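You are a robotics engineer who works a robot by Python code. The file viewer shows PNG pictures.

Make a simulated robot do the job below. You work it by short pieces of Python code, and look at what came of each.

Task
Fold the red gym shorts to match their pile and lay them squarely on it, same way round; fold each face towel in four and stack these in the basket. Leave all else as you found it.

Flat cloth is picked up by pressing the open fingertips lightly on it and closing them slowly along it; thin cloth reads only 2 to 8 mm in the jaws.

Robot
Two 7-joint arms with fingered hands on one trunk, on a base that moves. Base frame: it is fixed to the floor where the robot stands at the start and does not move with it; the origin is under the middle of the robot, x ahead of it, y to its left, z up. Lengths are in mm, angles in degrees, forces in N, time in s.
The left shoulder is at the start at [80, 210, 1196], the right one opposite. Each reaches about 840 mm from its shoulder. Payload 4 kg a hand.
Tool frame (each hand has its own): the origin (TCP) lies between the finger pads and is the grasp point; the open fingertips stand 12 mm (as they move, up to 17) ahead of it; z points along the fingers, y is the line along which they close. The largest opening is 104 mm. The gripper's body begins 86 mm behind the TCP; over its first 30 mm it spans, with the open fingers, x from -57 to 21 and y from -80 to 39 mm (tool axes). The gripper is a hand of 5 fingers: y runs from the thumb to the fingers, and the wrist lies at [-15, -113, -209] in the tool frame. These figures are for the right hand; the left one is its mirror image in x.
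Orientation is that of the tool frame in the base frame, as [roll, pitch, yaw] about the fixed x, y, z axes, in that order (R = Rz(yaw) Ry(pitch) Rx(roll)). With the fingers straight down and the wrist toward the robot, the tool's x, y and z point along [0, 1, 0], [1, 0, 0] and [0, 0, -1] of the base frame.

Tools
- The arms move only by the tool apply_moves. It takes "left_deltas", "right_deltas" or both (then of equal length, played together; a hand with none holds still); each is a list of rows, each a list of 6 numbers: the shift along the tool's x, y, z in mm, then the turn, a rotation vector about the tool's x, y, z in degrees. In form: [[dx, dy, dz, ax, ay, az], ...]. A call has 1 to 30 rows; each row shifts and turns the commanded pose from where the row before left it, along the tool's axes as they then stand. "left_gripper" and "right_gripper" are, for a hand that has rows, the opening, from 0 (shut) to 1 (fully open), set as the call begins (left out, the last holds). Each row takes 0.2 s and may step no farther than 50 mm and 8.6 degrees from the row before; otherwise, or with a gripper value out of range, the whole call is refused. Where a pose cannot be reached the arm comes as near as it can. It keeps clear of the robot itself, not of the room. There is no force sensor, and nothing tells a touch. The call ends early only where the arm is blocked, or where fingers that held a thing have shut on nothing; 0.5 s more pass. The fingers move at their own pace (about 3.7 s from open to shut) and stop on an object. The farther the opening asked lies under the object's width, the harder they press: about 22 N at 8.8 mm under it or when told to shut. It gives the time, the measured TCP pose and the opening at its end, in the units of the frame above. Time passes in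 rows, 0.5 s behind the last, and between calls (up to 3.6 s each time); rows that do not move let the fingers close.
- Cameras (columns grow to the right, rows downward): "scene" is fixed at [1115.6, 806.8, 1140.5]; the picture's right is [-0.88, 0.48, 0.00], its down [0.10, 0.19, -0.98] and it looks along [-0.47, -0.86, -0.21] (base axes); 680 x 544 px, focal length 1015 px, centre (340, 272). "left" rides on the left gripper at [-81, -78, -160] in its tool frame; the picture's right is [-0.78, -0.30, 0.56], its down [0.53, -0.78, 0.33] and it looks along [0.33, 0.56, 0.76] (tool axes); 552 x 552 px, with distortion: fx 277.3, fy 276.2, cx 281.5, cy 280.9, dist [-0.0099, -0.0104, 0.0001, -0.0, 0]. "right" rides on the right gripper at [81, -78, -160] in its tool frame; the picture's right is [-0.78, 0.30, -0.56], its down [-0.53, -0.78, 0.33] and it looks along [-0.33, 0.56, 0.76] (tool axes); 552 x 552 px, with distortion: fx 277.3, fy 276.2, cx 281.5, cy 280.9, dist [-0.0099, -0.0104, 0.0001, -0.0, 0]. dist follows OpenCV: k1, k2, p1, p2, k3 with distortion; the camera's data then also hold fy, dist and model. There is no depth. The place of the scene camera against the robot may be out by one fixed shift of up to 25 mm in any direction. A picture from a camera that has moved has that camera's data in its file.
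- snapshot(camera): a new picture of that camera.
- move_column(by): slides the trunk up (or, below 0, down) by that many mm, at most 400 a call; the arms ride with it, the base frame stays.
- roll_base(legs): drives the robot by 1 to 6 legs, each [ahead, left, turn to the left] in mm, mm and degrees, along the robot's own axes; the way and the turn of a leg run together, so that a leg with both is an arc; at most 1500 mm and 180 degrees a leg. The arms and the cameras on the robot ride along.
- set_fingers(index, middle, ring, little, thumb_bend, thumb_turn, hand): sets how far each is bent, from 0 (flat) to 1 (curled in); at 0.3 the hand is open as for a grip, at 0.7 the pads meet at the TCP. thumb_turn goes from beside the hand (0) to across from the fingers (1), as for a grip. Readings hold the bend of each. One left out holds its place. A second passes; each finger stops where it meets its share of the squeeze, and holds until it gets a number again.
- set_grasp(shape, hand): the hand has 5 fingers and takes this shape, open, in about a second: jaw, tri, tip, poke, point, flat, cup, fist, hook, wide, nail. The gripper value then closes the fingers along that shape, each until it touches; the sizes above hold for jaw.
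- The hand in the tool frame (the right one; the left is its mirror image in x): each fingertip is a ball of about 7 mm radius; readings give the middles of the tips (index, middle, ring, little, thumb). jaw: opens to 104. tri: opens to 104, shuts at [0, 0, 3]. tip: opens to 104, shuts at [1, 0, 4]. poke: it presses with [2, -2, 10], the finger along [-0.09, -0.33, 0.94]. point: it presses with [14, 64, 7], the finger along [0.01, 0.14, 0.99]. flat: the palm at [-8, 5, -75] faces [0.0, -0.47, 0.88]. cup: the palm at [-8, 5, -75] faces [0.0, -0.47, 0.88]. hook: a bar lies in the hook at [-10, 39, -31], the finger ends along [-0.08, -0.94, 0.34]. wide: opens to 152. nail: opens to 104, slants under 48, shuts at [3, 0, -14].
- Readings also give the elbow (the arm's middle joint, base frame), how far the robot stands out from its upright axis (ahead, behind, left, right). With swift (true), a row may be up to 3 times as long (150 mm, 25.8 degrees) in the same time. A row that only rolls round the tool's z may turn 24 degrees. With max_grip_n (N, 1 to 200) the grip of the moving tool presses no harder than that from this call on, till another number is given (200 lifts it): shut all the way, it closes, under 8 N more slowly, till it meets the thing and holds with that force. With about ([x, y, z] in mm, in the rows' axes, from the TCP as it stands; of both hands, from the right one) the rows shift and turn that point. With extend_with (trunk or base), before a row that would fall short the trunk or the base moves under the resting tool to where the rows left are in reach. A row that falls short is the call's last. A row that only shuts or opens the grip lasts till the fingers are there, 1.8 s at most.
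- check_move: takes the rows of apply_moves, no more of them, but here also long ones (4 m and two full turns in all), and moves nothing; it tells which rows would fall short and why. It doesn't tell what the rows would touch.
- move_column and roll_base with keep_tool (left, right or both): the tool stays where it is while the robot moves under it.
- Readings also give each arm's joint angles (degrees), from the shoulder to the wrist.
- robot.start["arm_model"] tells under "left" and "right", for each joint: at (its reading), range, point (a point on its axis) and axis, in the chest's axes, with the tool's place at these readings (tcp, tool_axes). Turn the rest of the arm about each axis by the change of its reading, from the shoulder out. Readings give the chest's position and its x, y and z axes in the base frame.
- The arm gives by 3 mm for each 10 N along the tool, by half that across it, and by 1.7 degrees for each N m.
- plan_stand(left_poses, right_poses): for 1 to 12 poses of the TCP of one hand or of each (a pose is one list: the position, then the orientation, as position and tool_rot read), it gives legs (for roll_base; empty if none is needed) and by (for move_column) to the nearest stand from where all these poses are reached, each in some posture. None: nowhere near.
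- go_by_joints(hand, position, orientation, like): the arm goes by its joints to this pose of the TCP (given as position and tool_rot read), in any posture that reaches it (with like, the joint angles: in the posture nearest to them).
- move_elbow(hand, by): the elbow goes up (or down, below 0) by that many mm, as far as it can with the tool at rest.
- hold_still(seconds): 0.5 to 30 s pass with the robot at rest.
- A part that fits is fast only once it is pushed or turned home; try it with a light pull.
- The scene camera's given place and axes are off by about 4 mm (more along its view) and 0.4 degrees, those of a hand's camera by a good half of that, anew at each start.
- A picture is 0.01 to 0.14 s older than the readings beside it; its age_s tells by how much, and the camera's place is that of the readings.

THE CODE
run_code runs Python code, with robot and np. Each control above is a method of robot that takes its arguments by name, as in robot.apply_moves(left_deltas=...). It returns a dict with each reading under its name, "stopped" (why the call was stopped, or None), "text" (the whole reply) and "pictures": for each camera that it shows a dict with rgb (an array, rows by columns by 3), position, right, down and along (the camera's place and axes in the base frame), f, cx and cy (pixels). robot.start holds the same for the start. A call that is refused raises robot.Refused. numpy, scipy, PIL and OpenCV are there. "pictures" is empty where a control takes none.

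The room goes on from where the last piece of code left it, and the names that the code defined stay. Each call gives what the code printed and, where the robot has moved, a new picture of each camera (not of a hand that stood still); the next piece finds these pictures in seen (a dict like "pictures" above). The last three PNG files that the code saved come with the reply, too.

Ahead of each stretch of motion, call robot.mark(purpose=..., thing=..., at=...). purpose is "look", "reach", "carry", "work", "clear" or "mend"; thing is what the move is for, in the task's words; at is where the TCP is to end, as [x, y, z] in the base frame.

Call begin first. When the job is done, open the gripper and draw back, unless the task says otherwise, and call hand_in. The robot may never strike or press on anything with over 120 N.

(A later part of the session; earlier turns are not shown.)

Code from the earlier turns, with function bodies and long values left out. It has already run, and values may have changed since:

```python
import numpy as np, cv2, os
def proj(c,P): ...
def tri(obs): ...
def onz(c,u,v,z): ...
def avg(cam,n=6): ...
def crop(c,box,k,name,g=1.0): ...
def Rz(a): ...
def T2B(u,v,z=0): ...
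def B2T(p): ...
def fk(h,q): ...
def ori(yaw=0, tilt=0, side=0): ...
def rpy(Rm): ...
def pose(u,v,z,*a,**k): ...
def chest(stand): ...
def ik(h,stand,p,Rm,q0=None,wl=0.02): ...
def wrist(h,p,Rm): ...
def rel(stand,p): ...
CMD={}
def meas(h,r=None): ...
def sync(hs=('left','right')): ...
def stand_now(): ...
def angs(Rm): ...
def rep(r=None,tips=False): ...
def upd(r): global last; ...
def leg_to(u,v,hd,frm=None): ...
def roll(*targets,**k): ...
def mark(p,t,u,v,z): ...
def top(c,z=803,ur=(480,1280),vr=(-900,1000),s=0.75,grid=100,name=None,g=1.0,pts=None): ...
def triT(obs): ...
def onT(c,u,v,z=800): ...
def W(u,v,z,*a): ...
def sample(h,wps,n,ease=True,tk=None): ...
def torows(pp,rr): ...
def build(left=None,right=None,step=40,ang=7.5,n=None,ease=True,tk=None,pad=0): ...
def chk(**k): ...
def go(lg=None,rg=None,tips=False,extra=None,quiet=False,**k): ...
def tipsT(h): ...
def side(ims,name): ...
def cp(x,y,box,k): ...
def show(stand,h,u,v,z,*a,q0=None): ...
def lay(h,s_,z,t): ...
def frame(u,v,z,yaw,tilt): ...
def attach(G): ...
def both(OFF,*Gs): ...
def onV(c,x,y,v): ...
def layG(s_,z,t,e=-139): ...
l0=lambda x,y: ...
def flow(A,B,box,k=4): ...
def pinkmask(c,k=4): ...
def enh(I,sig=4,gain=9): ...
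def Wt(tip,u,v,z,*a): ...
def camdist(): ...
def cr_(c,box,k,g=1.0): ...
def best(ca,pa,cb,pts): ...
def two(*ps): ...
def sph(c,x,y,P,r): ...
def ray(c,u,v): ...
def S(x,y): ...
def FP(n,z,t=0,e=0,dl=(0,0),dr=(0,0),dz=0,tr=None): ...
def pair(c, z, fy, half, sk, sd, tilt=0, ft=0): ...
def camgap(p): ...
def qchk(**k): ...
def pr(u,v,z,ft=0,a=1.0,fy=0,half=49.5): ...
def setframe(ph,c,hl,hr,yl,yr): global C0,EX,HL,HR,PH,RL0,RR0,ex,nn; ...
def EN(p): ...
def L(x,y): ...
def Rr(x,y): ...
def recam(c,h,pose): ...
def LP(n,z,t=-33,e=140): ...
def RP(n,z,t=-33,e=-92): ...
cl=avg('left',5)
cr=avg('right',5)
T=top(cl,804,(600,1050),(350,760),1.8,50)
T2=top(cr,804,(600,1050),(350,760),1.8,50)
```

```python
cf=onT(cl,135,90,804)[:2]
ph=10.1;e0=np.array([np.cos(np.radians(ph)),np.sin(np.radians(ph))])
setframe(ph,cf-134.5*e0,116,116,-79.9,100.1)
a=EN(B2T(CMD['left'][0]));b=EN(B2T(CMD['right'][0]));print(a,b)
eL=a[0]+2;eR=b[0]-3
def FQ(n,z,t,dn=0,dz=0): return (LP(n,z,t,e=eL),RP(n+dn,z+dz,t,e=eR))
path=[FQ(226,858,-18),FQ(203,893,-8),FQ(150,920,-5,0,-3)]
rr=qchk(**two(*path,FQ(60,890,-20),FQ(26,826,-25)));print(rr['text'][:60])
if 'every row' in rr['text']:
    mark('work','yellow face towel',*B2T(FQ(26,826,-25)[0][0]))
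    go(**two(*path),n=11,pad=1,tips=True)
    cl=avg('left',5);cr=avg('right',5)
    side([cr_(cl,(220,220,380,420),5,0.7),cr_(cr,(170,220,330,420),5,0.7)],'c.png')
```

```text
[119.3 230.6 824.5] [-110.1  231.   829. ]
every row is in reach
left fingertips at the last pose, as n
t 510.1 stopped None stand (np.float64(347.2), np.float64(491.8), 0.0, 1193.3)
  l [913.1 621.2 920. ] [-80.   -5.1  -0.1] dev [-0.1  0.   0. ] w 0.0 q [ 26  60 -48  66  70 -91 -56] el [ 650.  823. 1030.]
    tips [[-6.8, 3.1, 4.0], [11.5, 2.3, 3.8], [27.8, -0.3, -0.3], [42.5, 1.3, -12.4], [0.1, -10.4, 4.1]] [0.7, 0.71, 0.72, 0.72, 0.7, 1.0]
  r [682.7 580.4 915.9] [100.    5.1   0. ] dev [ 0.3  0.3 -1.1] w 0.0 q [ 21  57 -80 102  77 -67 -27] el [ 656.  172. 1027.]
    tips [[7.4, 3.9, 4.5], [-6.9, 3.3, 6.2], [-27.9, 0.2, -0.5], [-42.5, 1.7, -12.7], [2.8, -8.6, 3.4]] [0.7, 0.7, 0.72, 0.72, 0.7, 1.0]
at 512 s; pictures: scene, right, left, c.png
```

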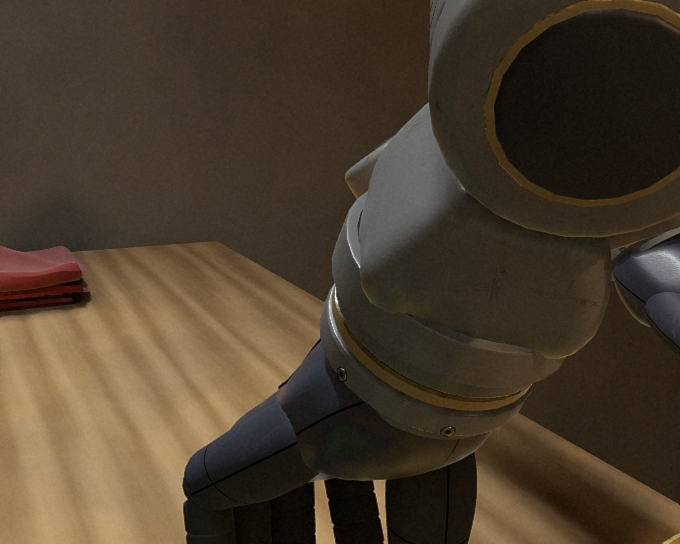

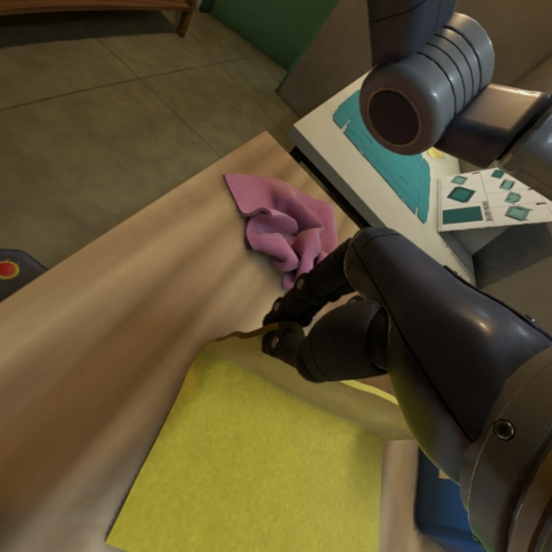

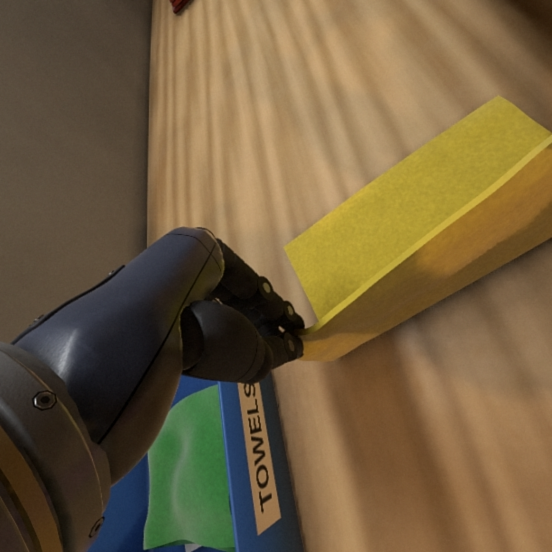

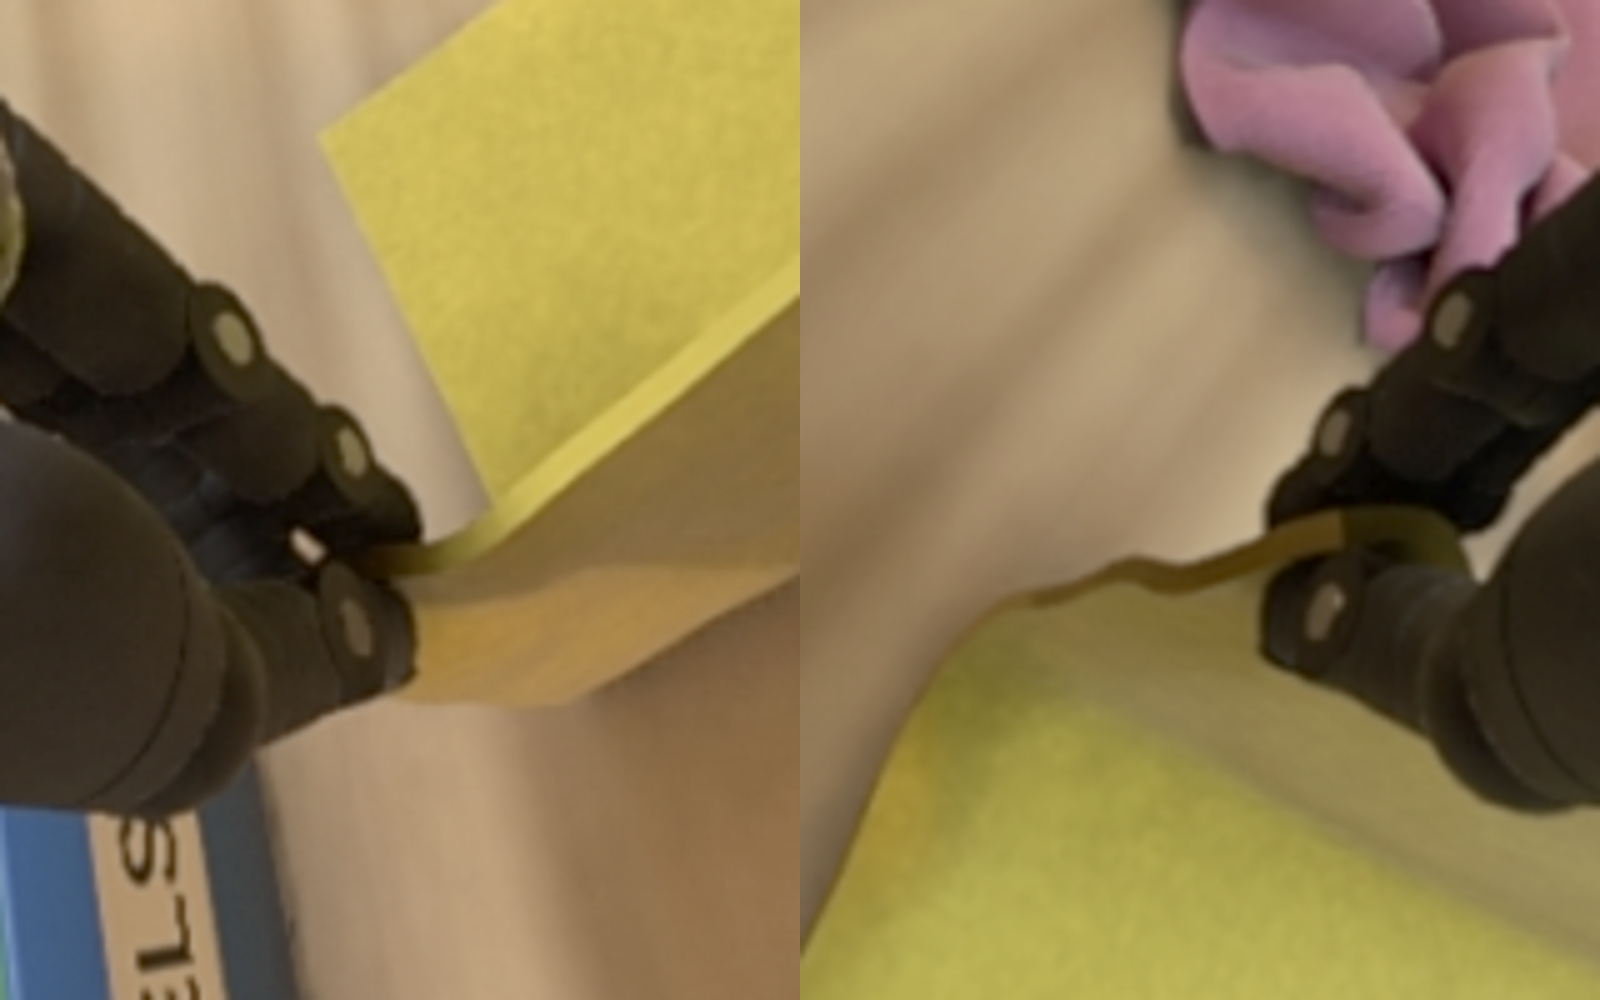

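```python
print('free far',EN(onT(cl,*cp(318,135,(220,220),5),804)),'free near L',EN(onT(cl,499,96,804)),'R',EN(onT(cr,106,542,804)))
def intool(c,h,x,y,yt=-2):
    p,Rm=meas(h);o,d=ray(c,x,y);o=Rm.T@(o-p);d=Rm.T@d;return (o+d*(yt-o[1])/d[1]).round(1)
for yt in (-4,-2,0):
    print(yt,'R corner',intool(cr,'right',*cp(542,527,(170,220),5),yt),'L edge',[intool(cl,'left',*cp(x,y,(220,220),5),yt) for x,y in [(380,562),(440,555),(500,512)]])
T=top(cl,804,(600,1050),(350,760),1.8,50);T2=top(cr,804,(600,1050),(350,760),1.8,50);side([T,T2],'c.png')
```

```text
free far [134.7   2.  804. ] free near L [-136.8    9.5  804. ] R [-131.1   10.2  804. ]
-4 R corner [  8.8  -4.  -15.7] L edge [array([-8.3, -4. , -1.3]), array([-13.5,  -4. ,   6.5]), array([-24.8,  -4. ,   4.3])]
-2 R corner [  6.9  -2.  -11.9] L edge [array([-6.3, -2. ,  2.9]), array([-11.7,  -2. ,  11. ]), array([-23.2,  -2. ,   8.7])]
0 R corner [ 4.9  0.  -8. ] L edge [array([-4.3,  0. ,  7.2]), array([-9.9,  0. , 15.5]), array([-21.7,   0. ,  13.2])]
at 512 s; pictures: c.png
```

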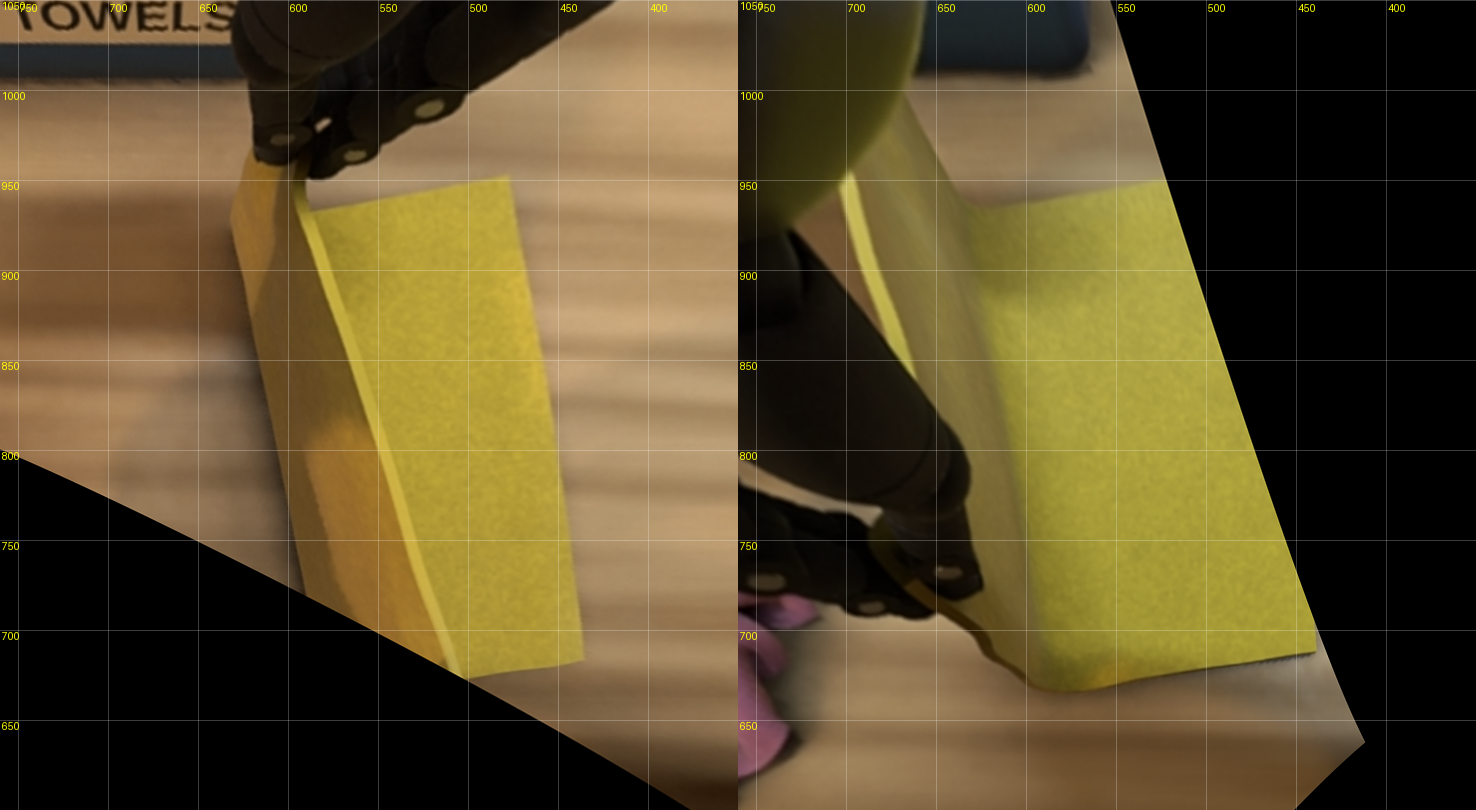

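```python
eL-=1.5;eR-=1.5
path=[FQ(82,908,-15,10,-4),FQ(30,866,-22,17,-2),FQ(9,824,-25,19,1)]
go(**two(*path),n=12,pad=1,tips=True)
cl=avg('left',5);cr=avg('right',5)
T=top(cl,808,(600,1050),(350,760),1.8,50);T2=top(cr,808,(600,1050),(350,760),1.8,50);side([T,T2],'c.png')
```

```text
t 514.9 stopped None stand (np.float64(347.2), np.float64(491.8), 0.0, 1193.9)
  l [936.7 481.3 823.7] [-80.2 -24.8  -0.1] dev [ 0.3 -0.8 -0.3] w 0.0 q [ -9  68 -55  30  58 -78 -49] el [ 702.  674. 1069.]
    tips [[-6.8, 3.1, 4.0], [11.5, 2.3, 3.8], [27.8, -0.3, -0.3], [42.5, 1.3, -12.4], [0.1, -10.4, 4.1]] [0.7, 0.71, 0.72, 0.72, 0.7, 1.0]
  r [703.  459.2 823.8] [100.   24.8   0. ] dev [ 0.7 -0.5 -1.2] w 0.0 q [ 62  35 -91  91  95 -73 -80] el [494. 116. 949.]
    tips [[8.5, 4.6, 5.0], [-6.9, 3.3, 6.2], [-27.9, 0.2, -0.5], [-42.5, 1.7, -12.7], [2.3, -8.2, 4.3]] [0.7, 0.7, 0.72, 0.72, 0.7, 1.0]
at 515 s; pictures: scene, right, left, c.png
```

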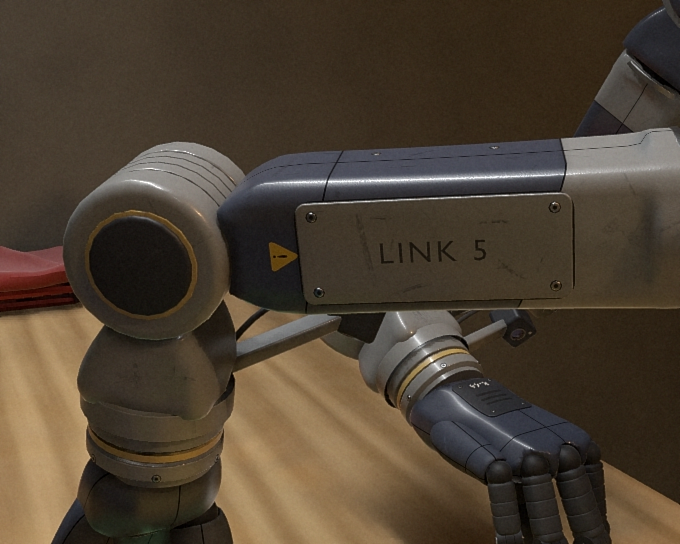

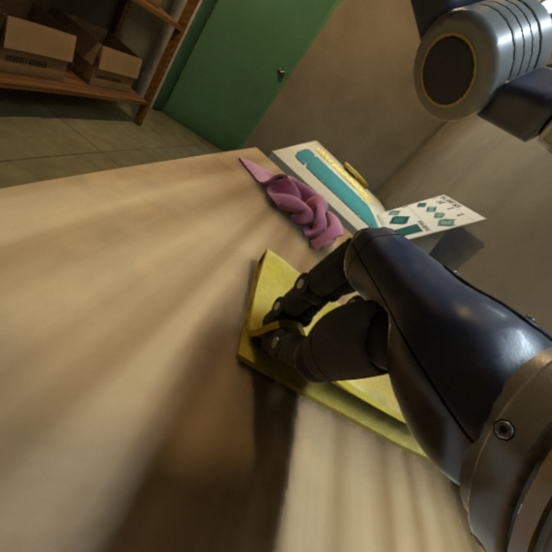

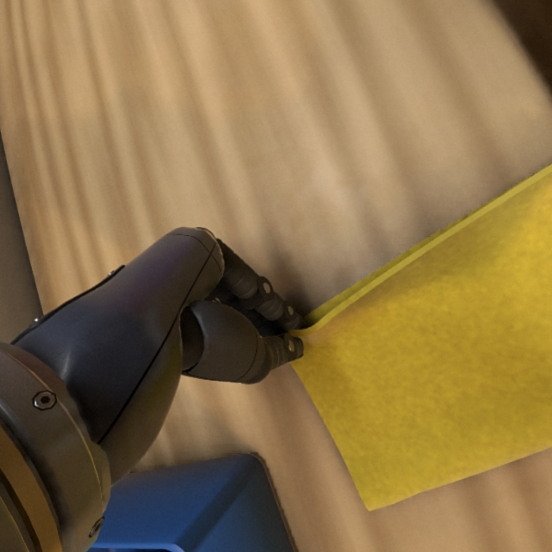

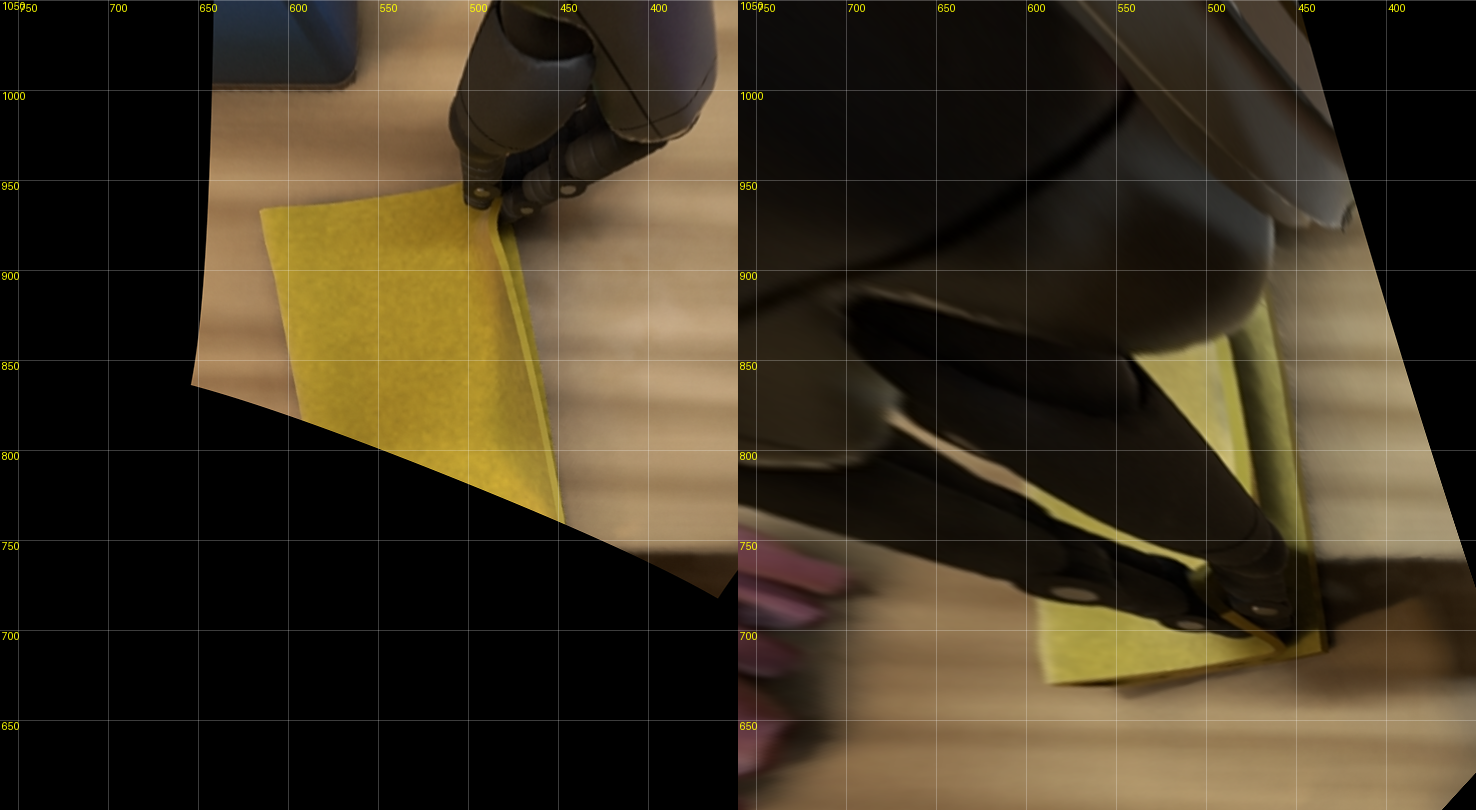

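```python
mark('clear','yellow face towel',*B2T(FQ(-20,880,-15,8)[0][0]))
go(**two(FQ(9,828,-25,19,2)),lg=0.25,rg=0.25,n=3,pad=1,ease=False,quiet=True)
go(**two(FQ(-5,833,-25,15,2),FQ(-16,848,-23,12,2),FQ(-16,890,-12,10,0)),n=7,pad=1)
cl=avg('left',5);cr=avg('right',5)
T=top(cl,808,(600,1050),(350,760),1.8,50);T2=top(cr,808,(600,1050),(350,760),1.8,50);side([T,T2],'c.png')
```

```text
t 518.7 stopped None stand (np.float64(347.2), np.float64(491.8), 0.0, 1193.4)
  l [940.6 456.7 890.2] [-79.9 -11.9  -0.1] dev [-0.2 -0.8  0.2] w 26.4 q [ -2  68 -51  43  65 -79 -46] el [ 703.  705. 1070.]
  r [708.6 427.4 888.7] [100.   12.1  -0.1] dev [ 0.3  1.2 -1.3] w 26.4 q [ 57  49 -85 103  92 -76 -60] el [535.  79. 995.]
at 519 s; pictures: scene, right, left, c.png
```

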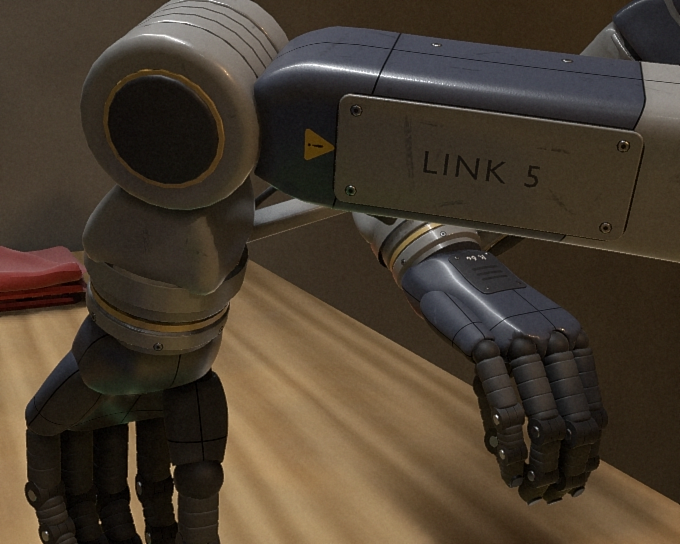

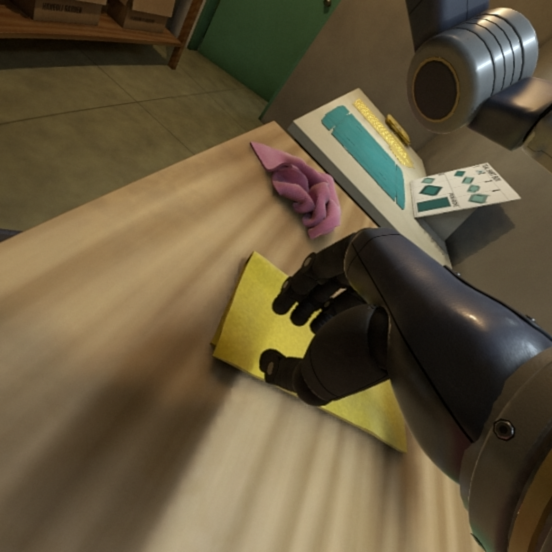

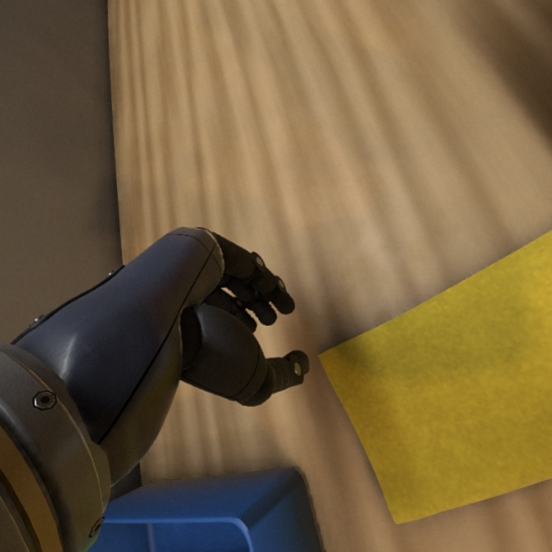

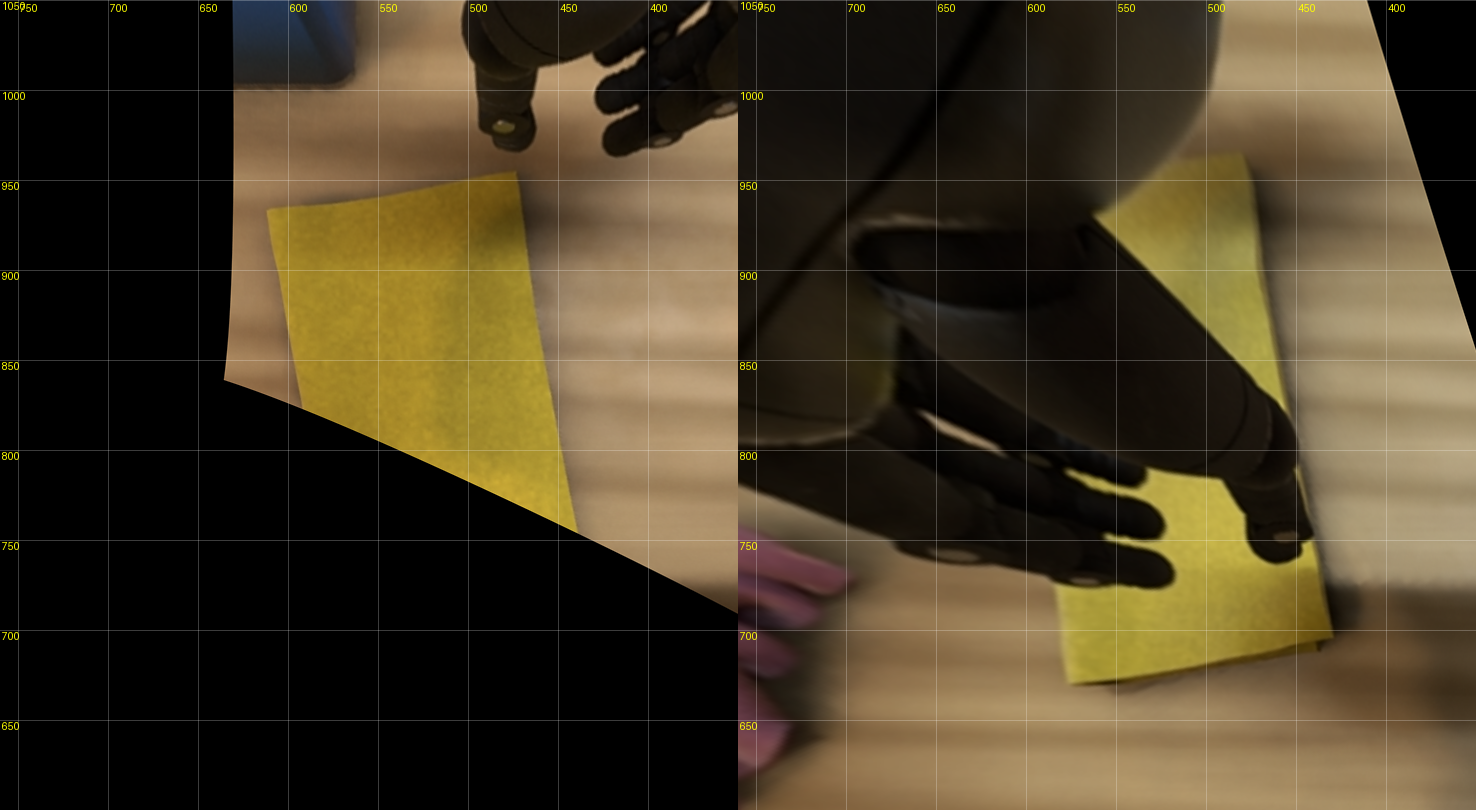

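```python
FY=8.7;cm=np.array([812,522.])-3*np.array([np.cos(np.radians(FY)),np.sin(np.radians(FY))])
p0=pair(cm,850,FY,47,24,10,2.5);p1=pair(cm,815.2,FY,47,24,10,2.5)
pm=(W(872,570,915,-45,-3,-5),W(765,440,912,62,6,5))
k_=dict(left=[pm[0],p0[0]],right=[pm[1],p0[1]])
a=sample('left',k_['left'],14);b=sample('right',k_['right'],14)
for i in range(15): print(i,B2T(a[0][i]),B2T(b[0][i]),camgap(((a[0][i],a[1][i]),(b[0][i],b[1][i]))),np.linalg.norm(a[0][i]-b[0][i]).round())
rr=qchk(**two(pm,p0,p1,pair(cm,965,FY,47,24,10,2.5),pair([865,560],1040,-5,49.5,12,15,0)));print(rr['text'][:300])
```

```text
0 [940.8 457.5 890. ] [708.3 426.2 890. ] 276.0 235.0
1 [936.5 469.9 895. ] [711.9 426.6 894.3] 277.0 229.0
2 [930.3 486.1 900.6] [716.7 427.2 899.1] 278.0 222.0
3 [922.5 505.2 905.9] [722.9 428.3 903.7] 277.0 214.0
4 [913.  525.4 910.2] [730.3 429.9 907.5] 274.0 206.0
5 [902.1 544.5 913.1] [738.8 432.1 910.1] 267.0 198.0
6 [890.3 559.7 914.6] [748.2 434.7 911.5] 254.0 189.0
7 [878.1 568.6 915. ] [758.1 437.8 912. ] 234.0 178.0
8 [865.9 570.2 914.1] [768.3 441.2 911.6] 206.0 162.0
9 [853.2 570.4 907.4] [778.5 446.3 905.8] 176.0 145.0
10 [840.5 570.2 896.4] [788.2 452.6 895.2] 147.0 129.0
11 [828.4 569.8 883.3] [797.1 459.4 882.4] 119.0 115.0
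12 [817.7 569.2 870.2] [804.9 465.7 869.7] 96.0 104.0
13 [808.7 568.6 858.8] [811.3 471.  858.6] 79.0 98.0
14 [801.9 568.  850. ] [816.1 475.1 850. ] 68.0 94.0
every row is in reach
left fingertips at the last pose, as now bent (base frame): [[935.0, 517.0, 1037.0], [941.0, 532.0, 1033.0], [949.0, 548.0, 1033.0], [956.0, 563.0, 1040.0], [899.0, 538.0, 1037.0]]
right fingertips at the last pose, as now bent (base frame): [[922.0, 442.0, 1037.0], [922.0, 425
at 519 s; pictures: scene
```

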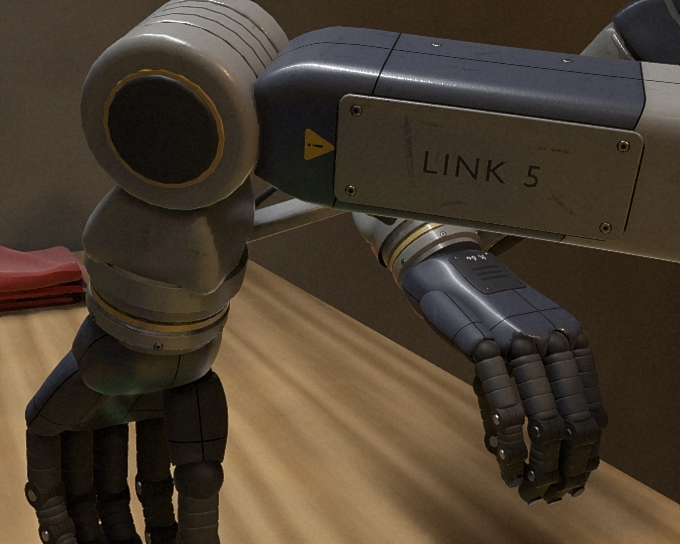

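```python
mark('reach','yellow face towel',*B2T(p1[0][0]))
go(**two(pm,p0),lg=0.55,rg=0.55,n=14,pad=1)
cl=avg('left',5);cr=avg('right',5)
pts=[t_[:2] for t_ in tipsT('left')+tipsT('right')]
T=top(cl,809,(600,1050),(350,760),1.8,50,pts=pts);T2=top(cr,809,(600,1050),(350,760),1.8,50,pts=pts);side([T,T2],'c.png')
```

```text
t 522.6 stopped None stand (np.float64(347.2), np.float64(491.8), 0.0, 1193.6)
  l [801.5 568.1 849.9] [-15.2   2.4 -10.1] dev [-0.4  0.1 -0.1] w 56.4 q [ 43  12 -59 111  16 -76   9] el [454. 745. 898.]
  r [816.8 475.4 849.2] [32.9  2.4  9.9] dev [ 0.7  0.3 -0.8] w 56.7 q [ 41  42 -83 100  39 -62  22] el [568. 134. 969.]
at 523 s; pictures: scene, right, left, c.png
```

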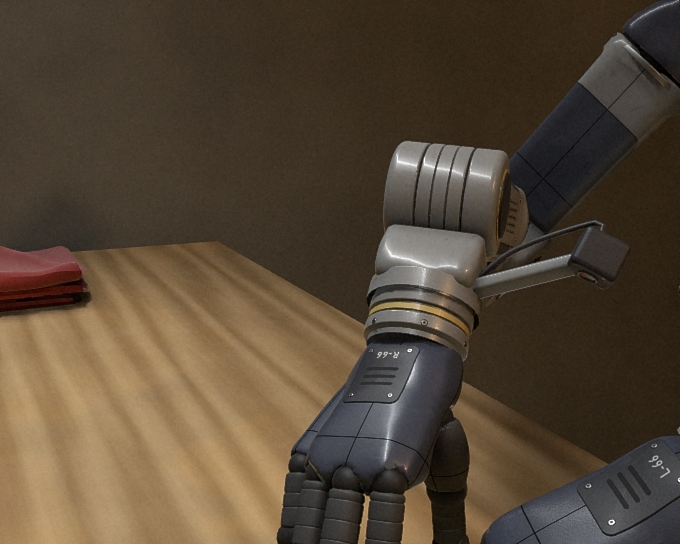

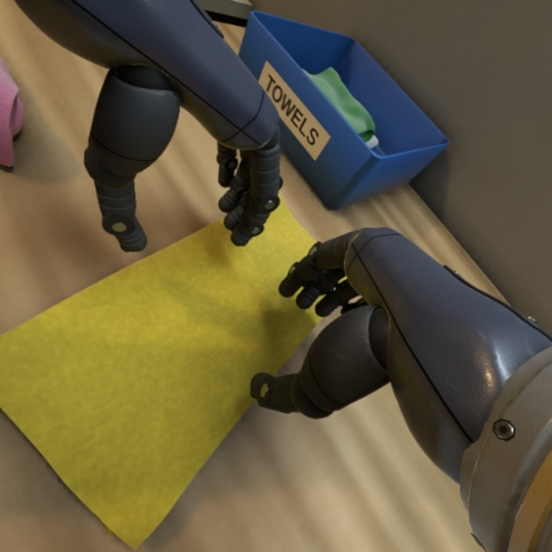

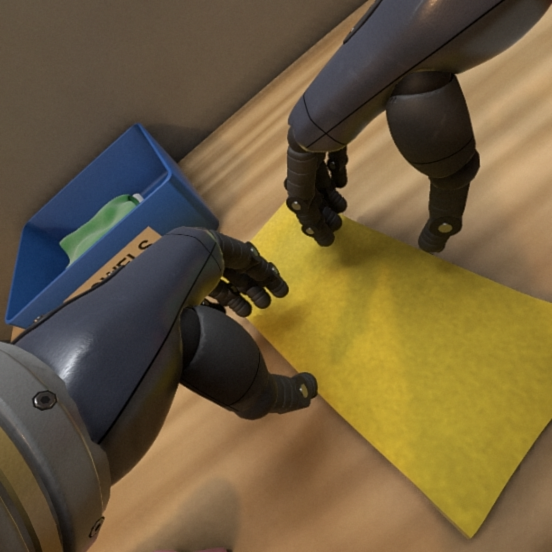

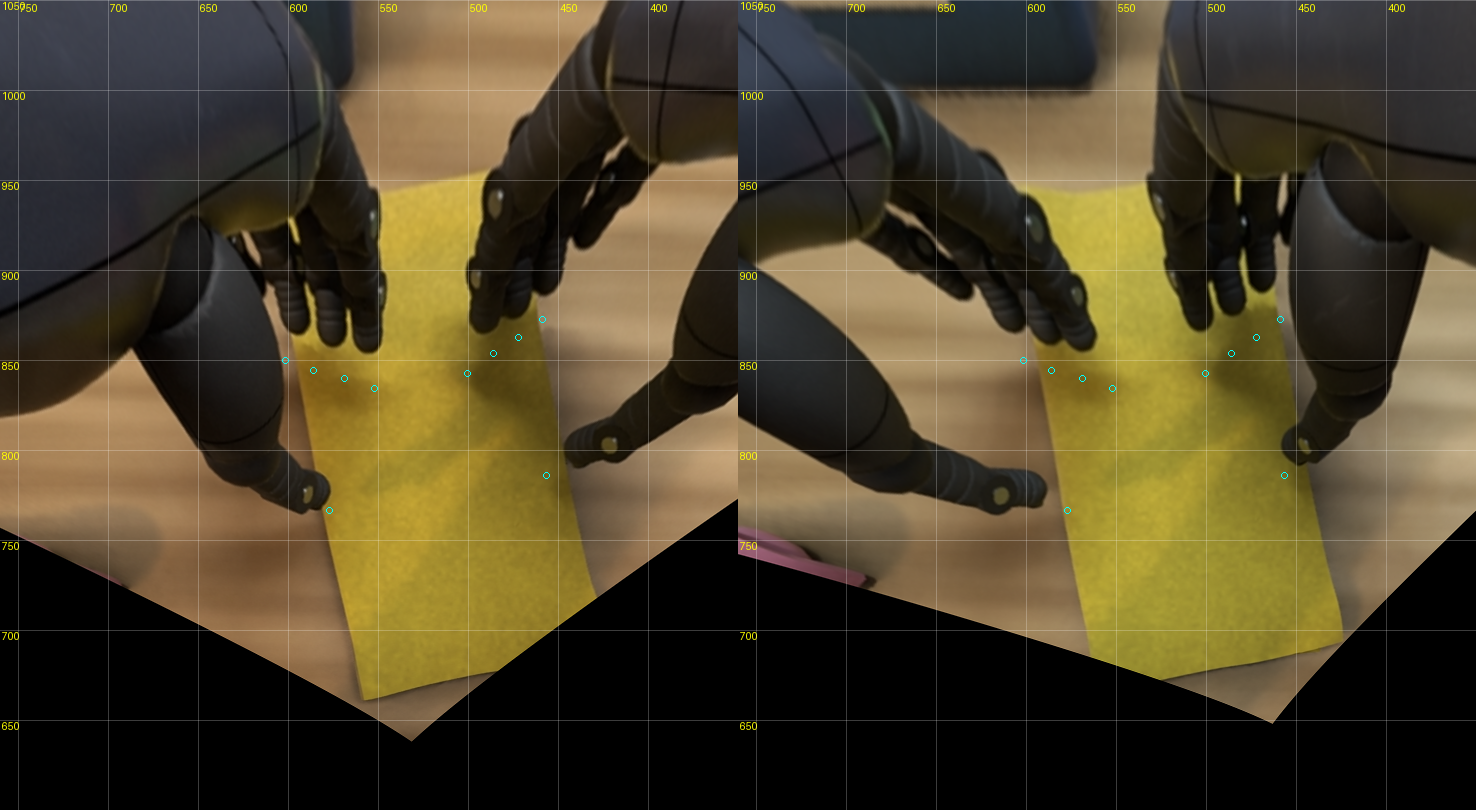

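```python
FY=11;cm=np.array([807.8,517.0])
go(**two(pair(cm,828,FY,46,24,10,2.5),pair(cm,815.4,FY,46,24,10,2.5)),n=6,pad=1,quiet=True)
go(**two(pair(cm,815.1,FY,46,24,10,2.5)),lg=0,rg=0,n=2,pad=9,tips=True)
cl=avg('left',5);cr=avg('right',5)
side([cr_(cl,(200,150,500,450),3,0.8),cr_(cr,(60,150,360,450),3,0.8)],'c.png')
```

```text
t 529.2 stopped None stand (np.float64(347.3), np.float64(491.8), 0.0, 1193.1)
  l [798.9 560.8 818.1] [-13.    2.9 -10.3] dev [-0.1 -1.4  3. ] w 1.6 q [ 44   4 -60 108  10 -70   7] el [427. 720. 893.]
    tips [[-8.3, 7.0, 5.7], [11.5, 9.5, 3.4], [28.3, 2.4, 0.5], [43.4, 2.8, -13.1], [-2.9, -12.0, 2.8]] [0.65, 0.69, 0.71, 0.72, 0.67, 1.0]
  r [816.8 474.9 818.2] [35.   3.  10.3] dev [0.2 3.1 3.1] w 0.9 q [ 43  40 -86  96  40 -56  16] el [556. 133. 963.]
    tips [[6.2, 5.9, 5.0], [-10.5, 8.5, 1.3], [-27.1, 0.0, -0.2], [-42.6, 1.7, -12.3], [2.1, -11.4, 2.7]] [0.67, 0.7, 0.72, 0.72, 0.67, 1.0]
at 529 s; pictures: scene, right, left, c.png
```

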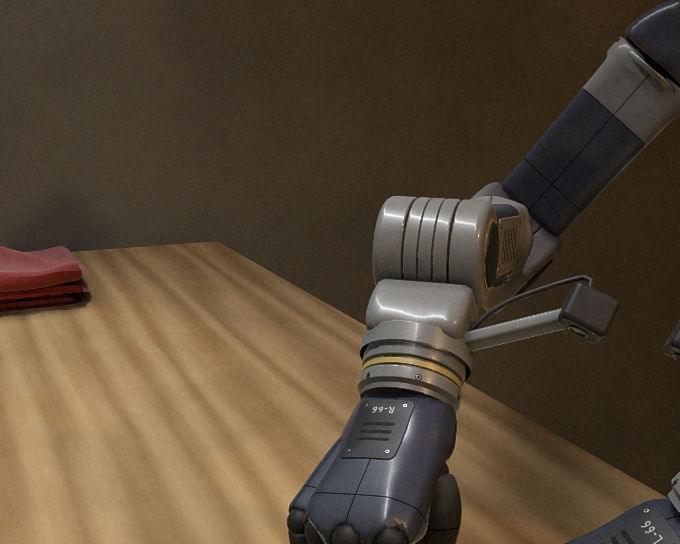

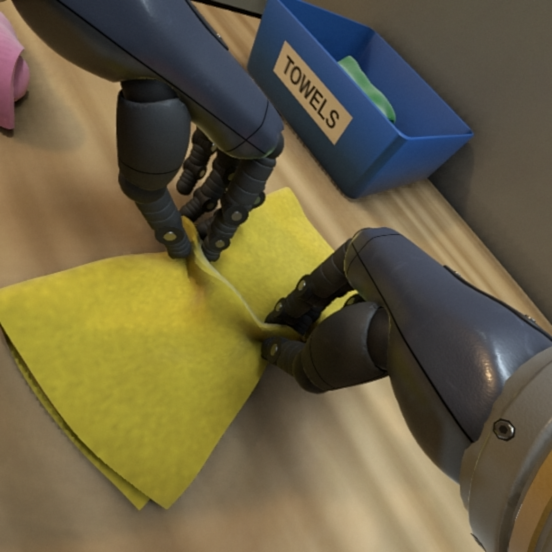

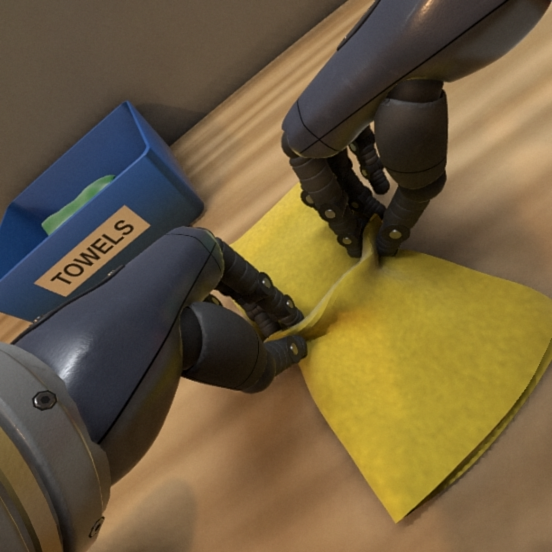

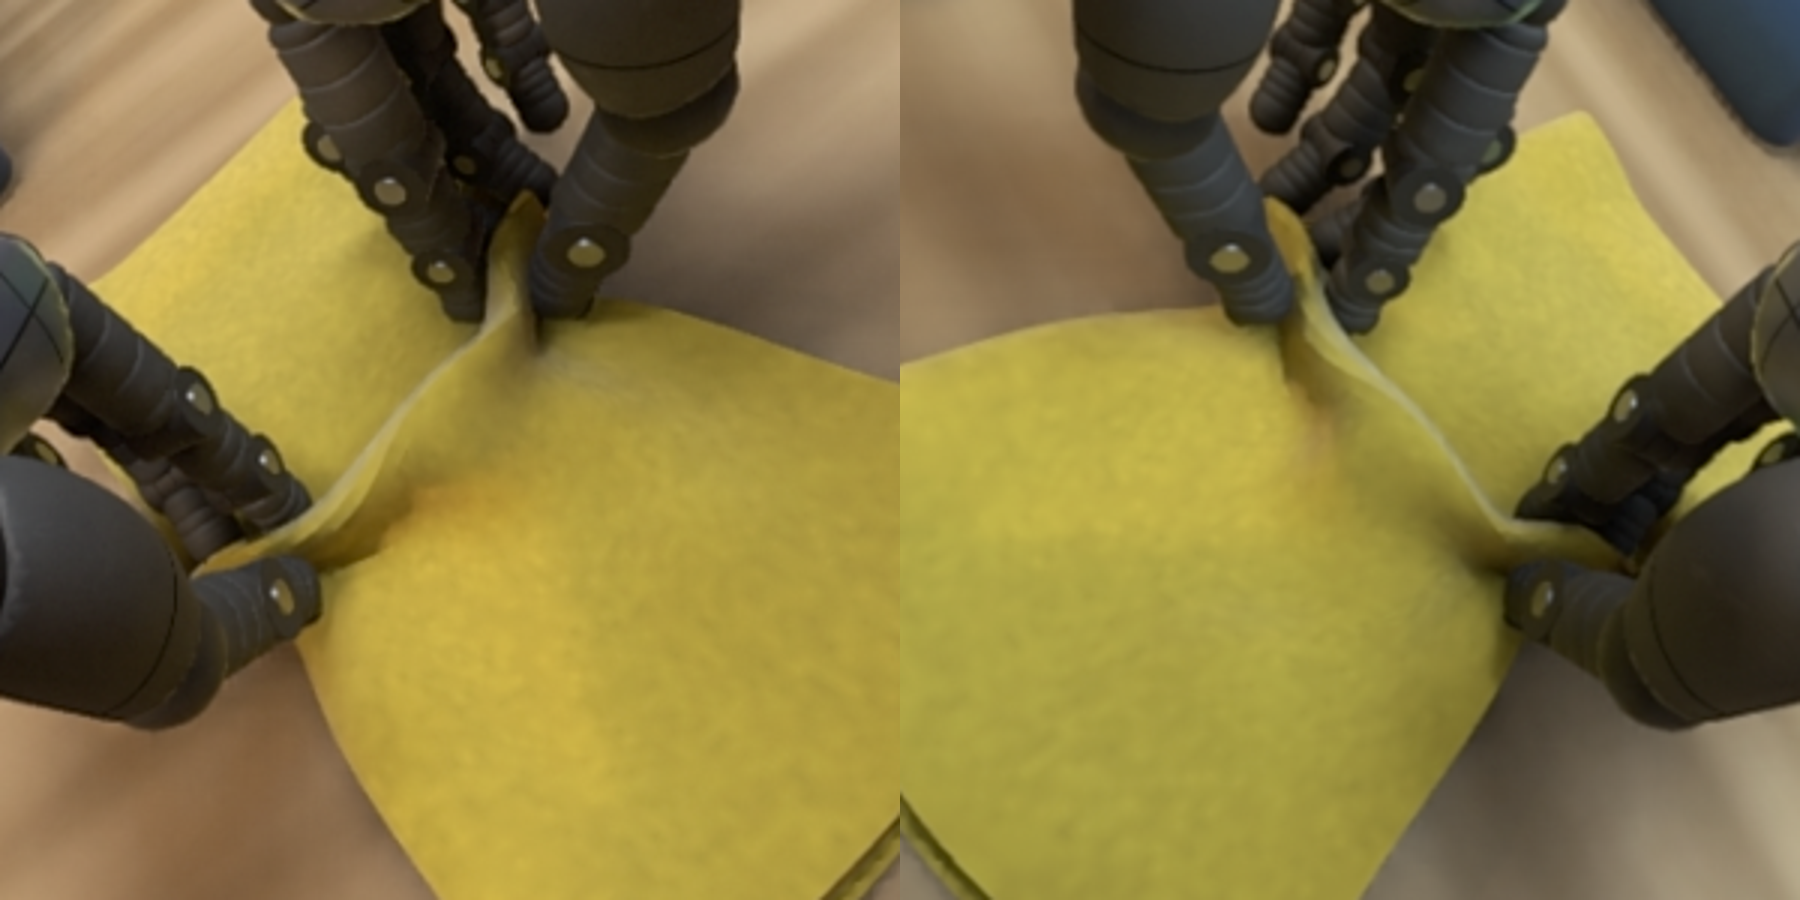

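```python
print('near-right upper',onT(cr,166,508,809),'lower',onT(cr,139,510,804),'near-left',onT(cl,397,523,809),'far-left',onT(cr,287,187,809))
mark('work','yellow face towel',*B2T(pair(cm,965,FY,47,24,10,2.5)[0][0]))
go(**two(pair(cm,880,FY,46.5,22,11,2),pair(cm+[5,3],965,FY-2,48,17,13,1)),n=9,pad=1,tips=True)
cl=avg('left',5);cr=avg('right',5)
side([cr_(cl,(200,150,500,450),3,0.8),cr_(cr,(60,150,360,450),3,0.8)],'c.png')
```

```text
near-right upper [717.3 431.7 809. ] lower [707.4 437.9 804. ] near-left [684.6 566.8 809. ] far-left [926.2 595.8 809. ]
t 531.6 stopped None stand (np.float64(347.2), np.float64(491.8), 0.0, 1193.6)
  l [805.5 565.4 965. ] [ -8.3   1.2 -12.9] dev [ 0.2 -2.   0. ] w 1.6 q [ 30  35 -50 118  26 -97  34] el [560. 791. 940.]
    tips [[-9.0, 7.0, 6.4], [11.5, 9.5, 3.4], [27.9, 1.6, -0.1], [43.4, 2.8, -13.1], [-2.9, -10.3, 3.5]] [0.65, 0.69, 0.71, 0.72, 0.67, 1.0]
  r [819.9 474.7 963.8] [26.1  1.  13.4] dev [-0.4  2.1 -1.2] w 0.0 q [ 33  55 -68 107  48 -78  37] el [ 623.  131. 1017.]
    tips [[7.0, 5.8, 4.8], [-11.8, 7.4, 3.6], [-27.6, -1.5, -2.9], [-42.6, 1.7, -12.3], [2.5, -12.6, 3.7]] [0.66, 0.7, 0.73, 0.72, 0.68, 1.0]
at 535 s; pictures: scene, right, left, c.png
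```

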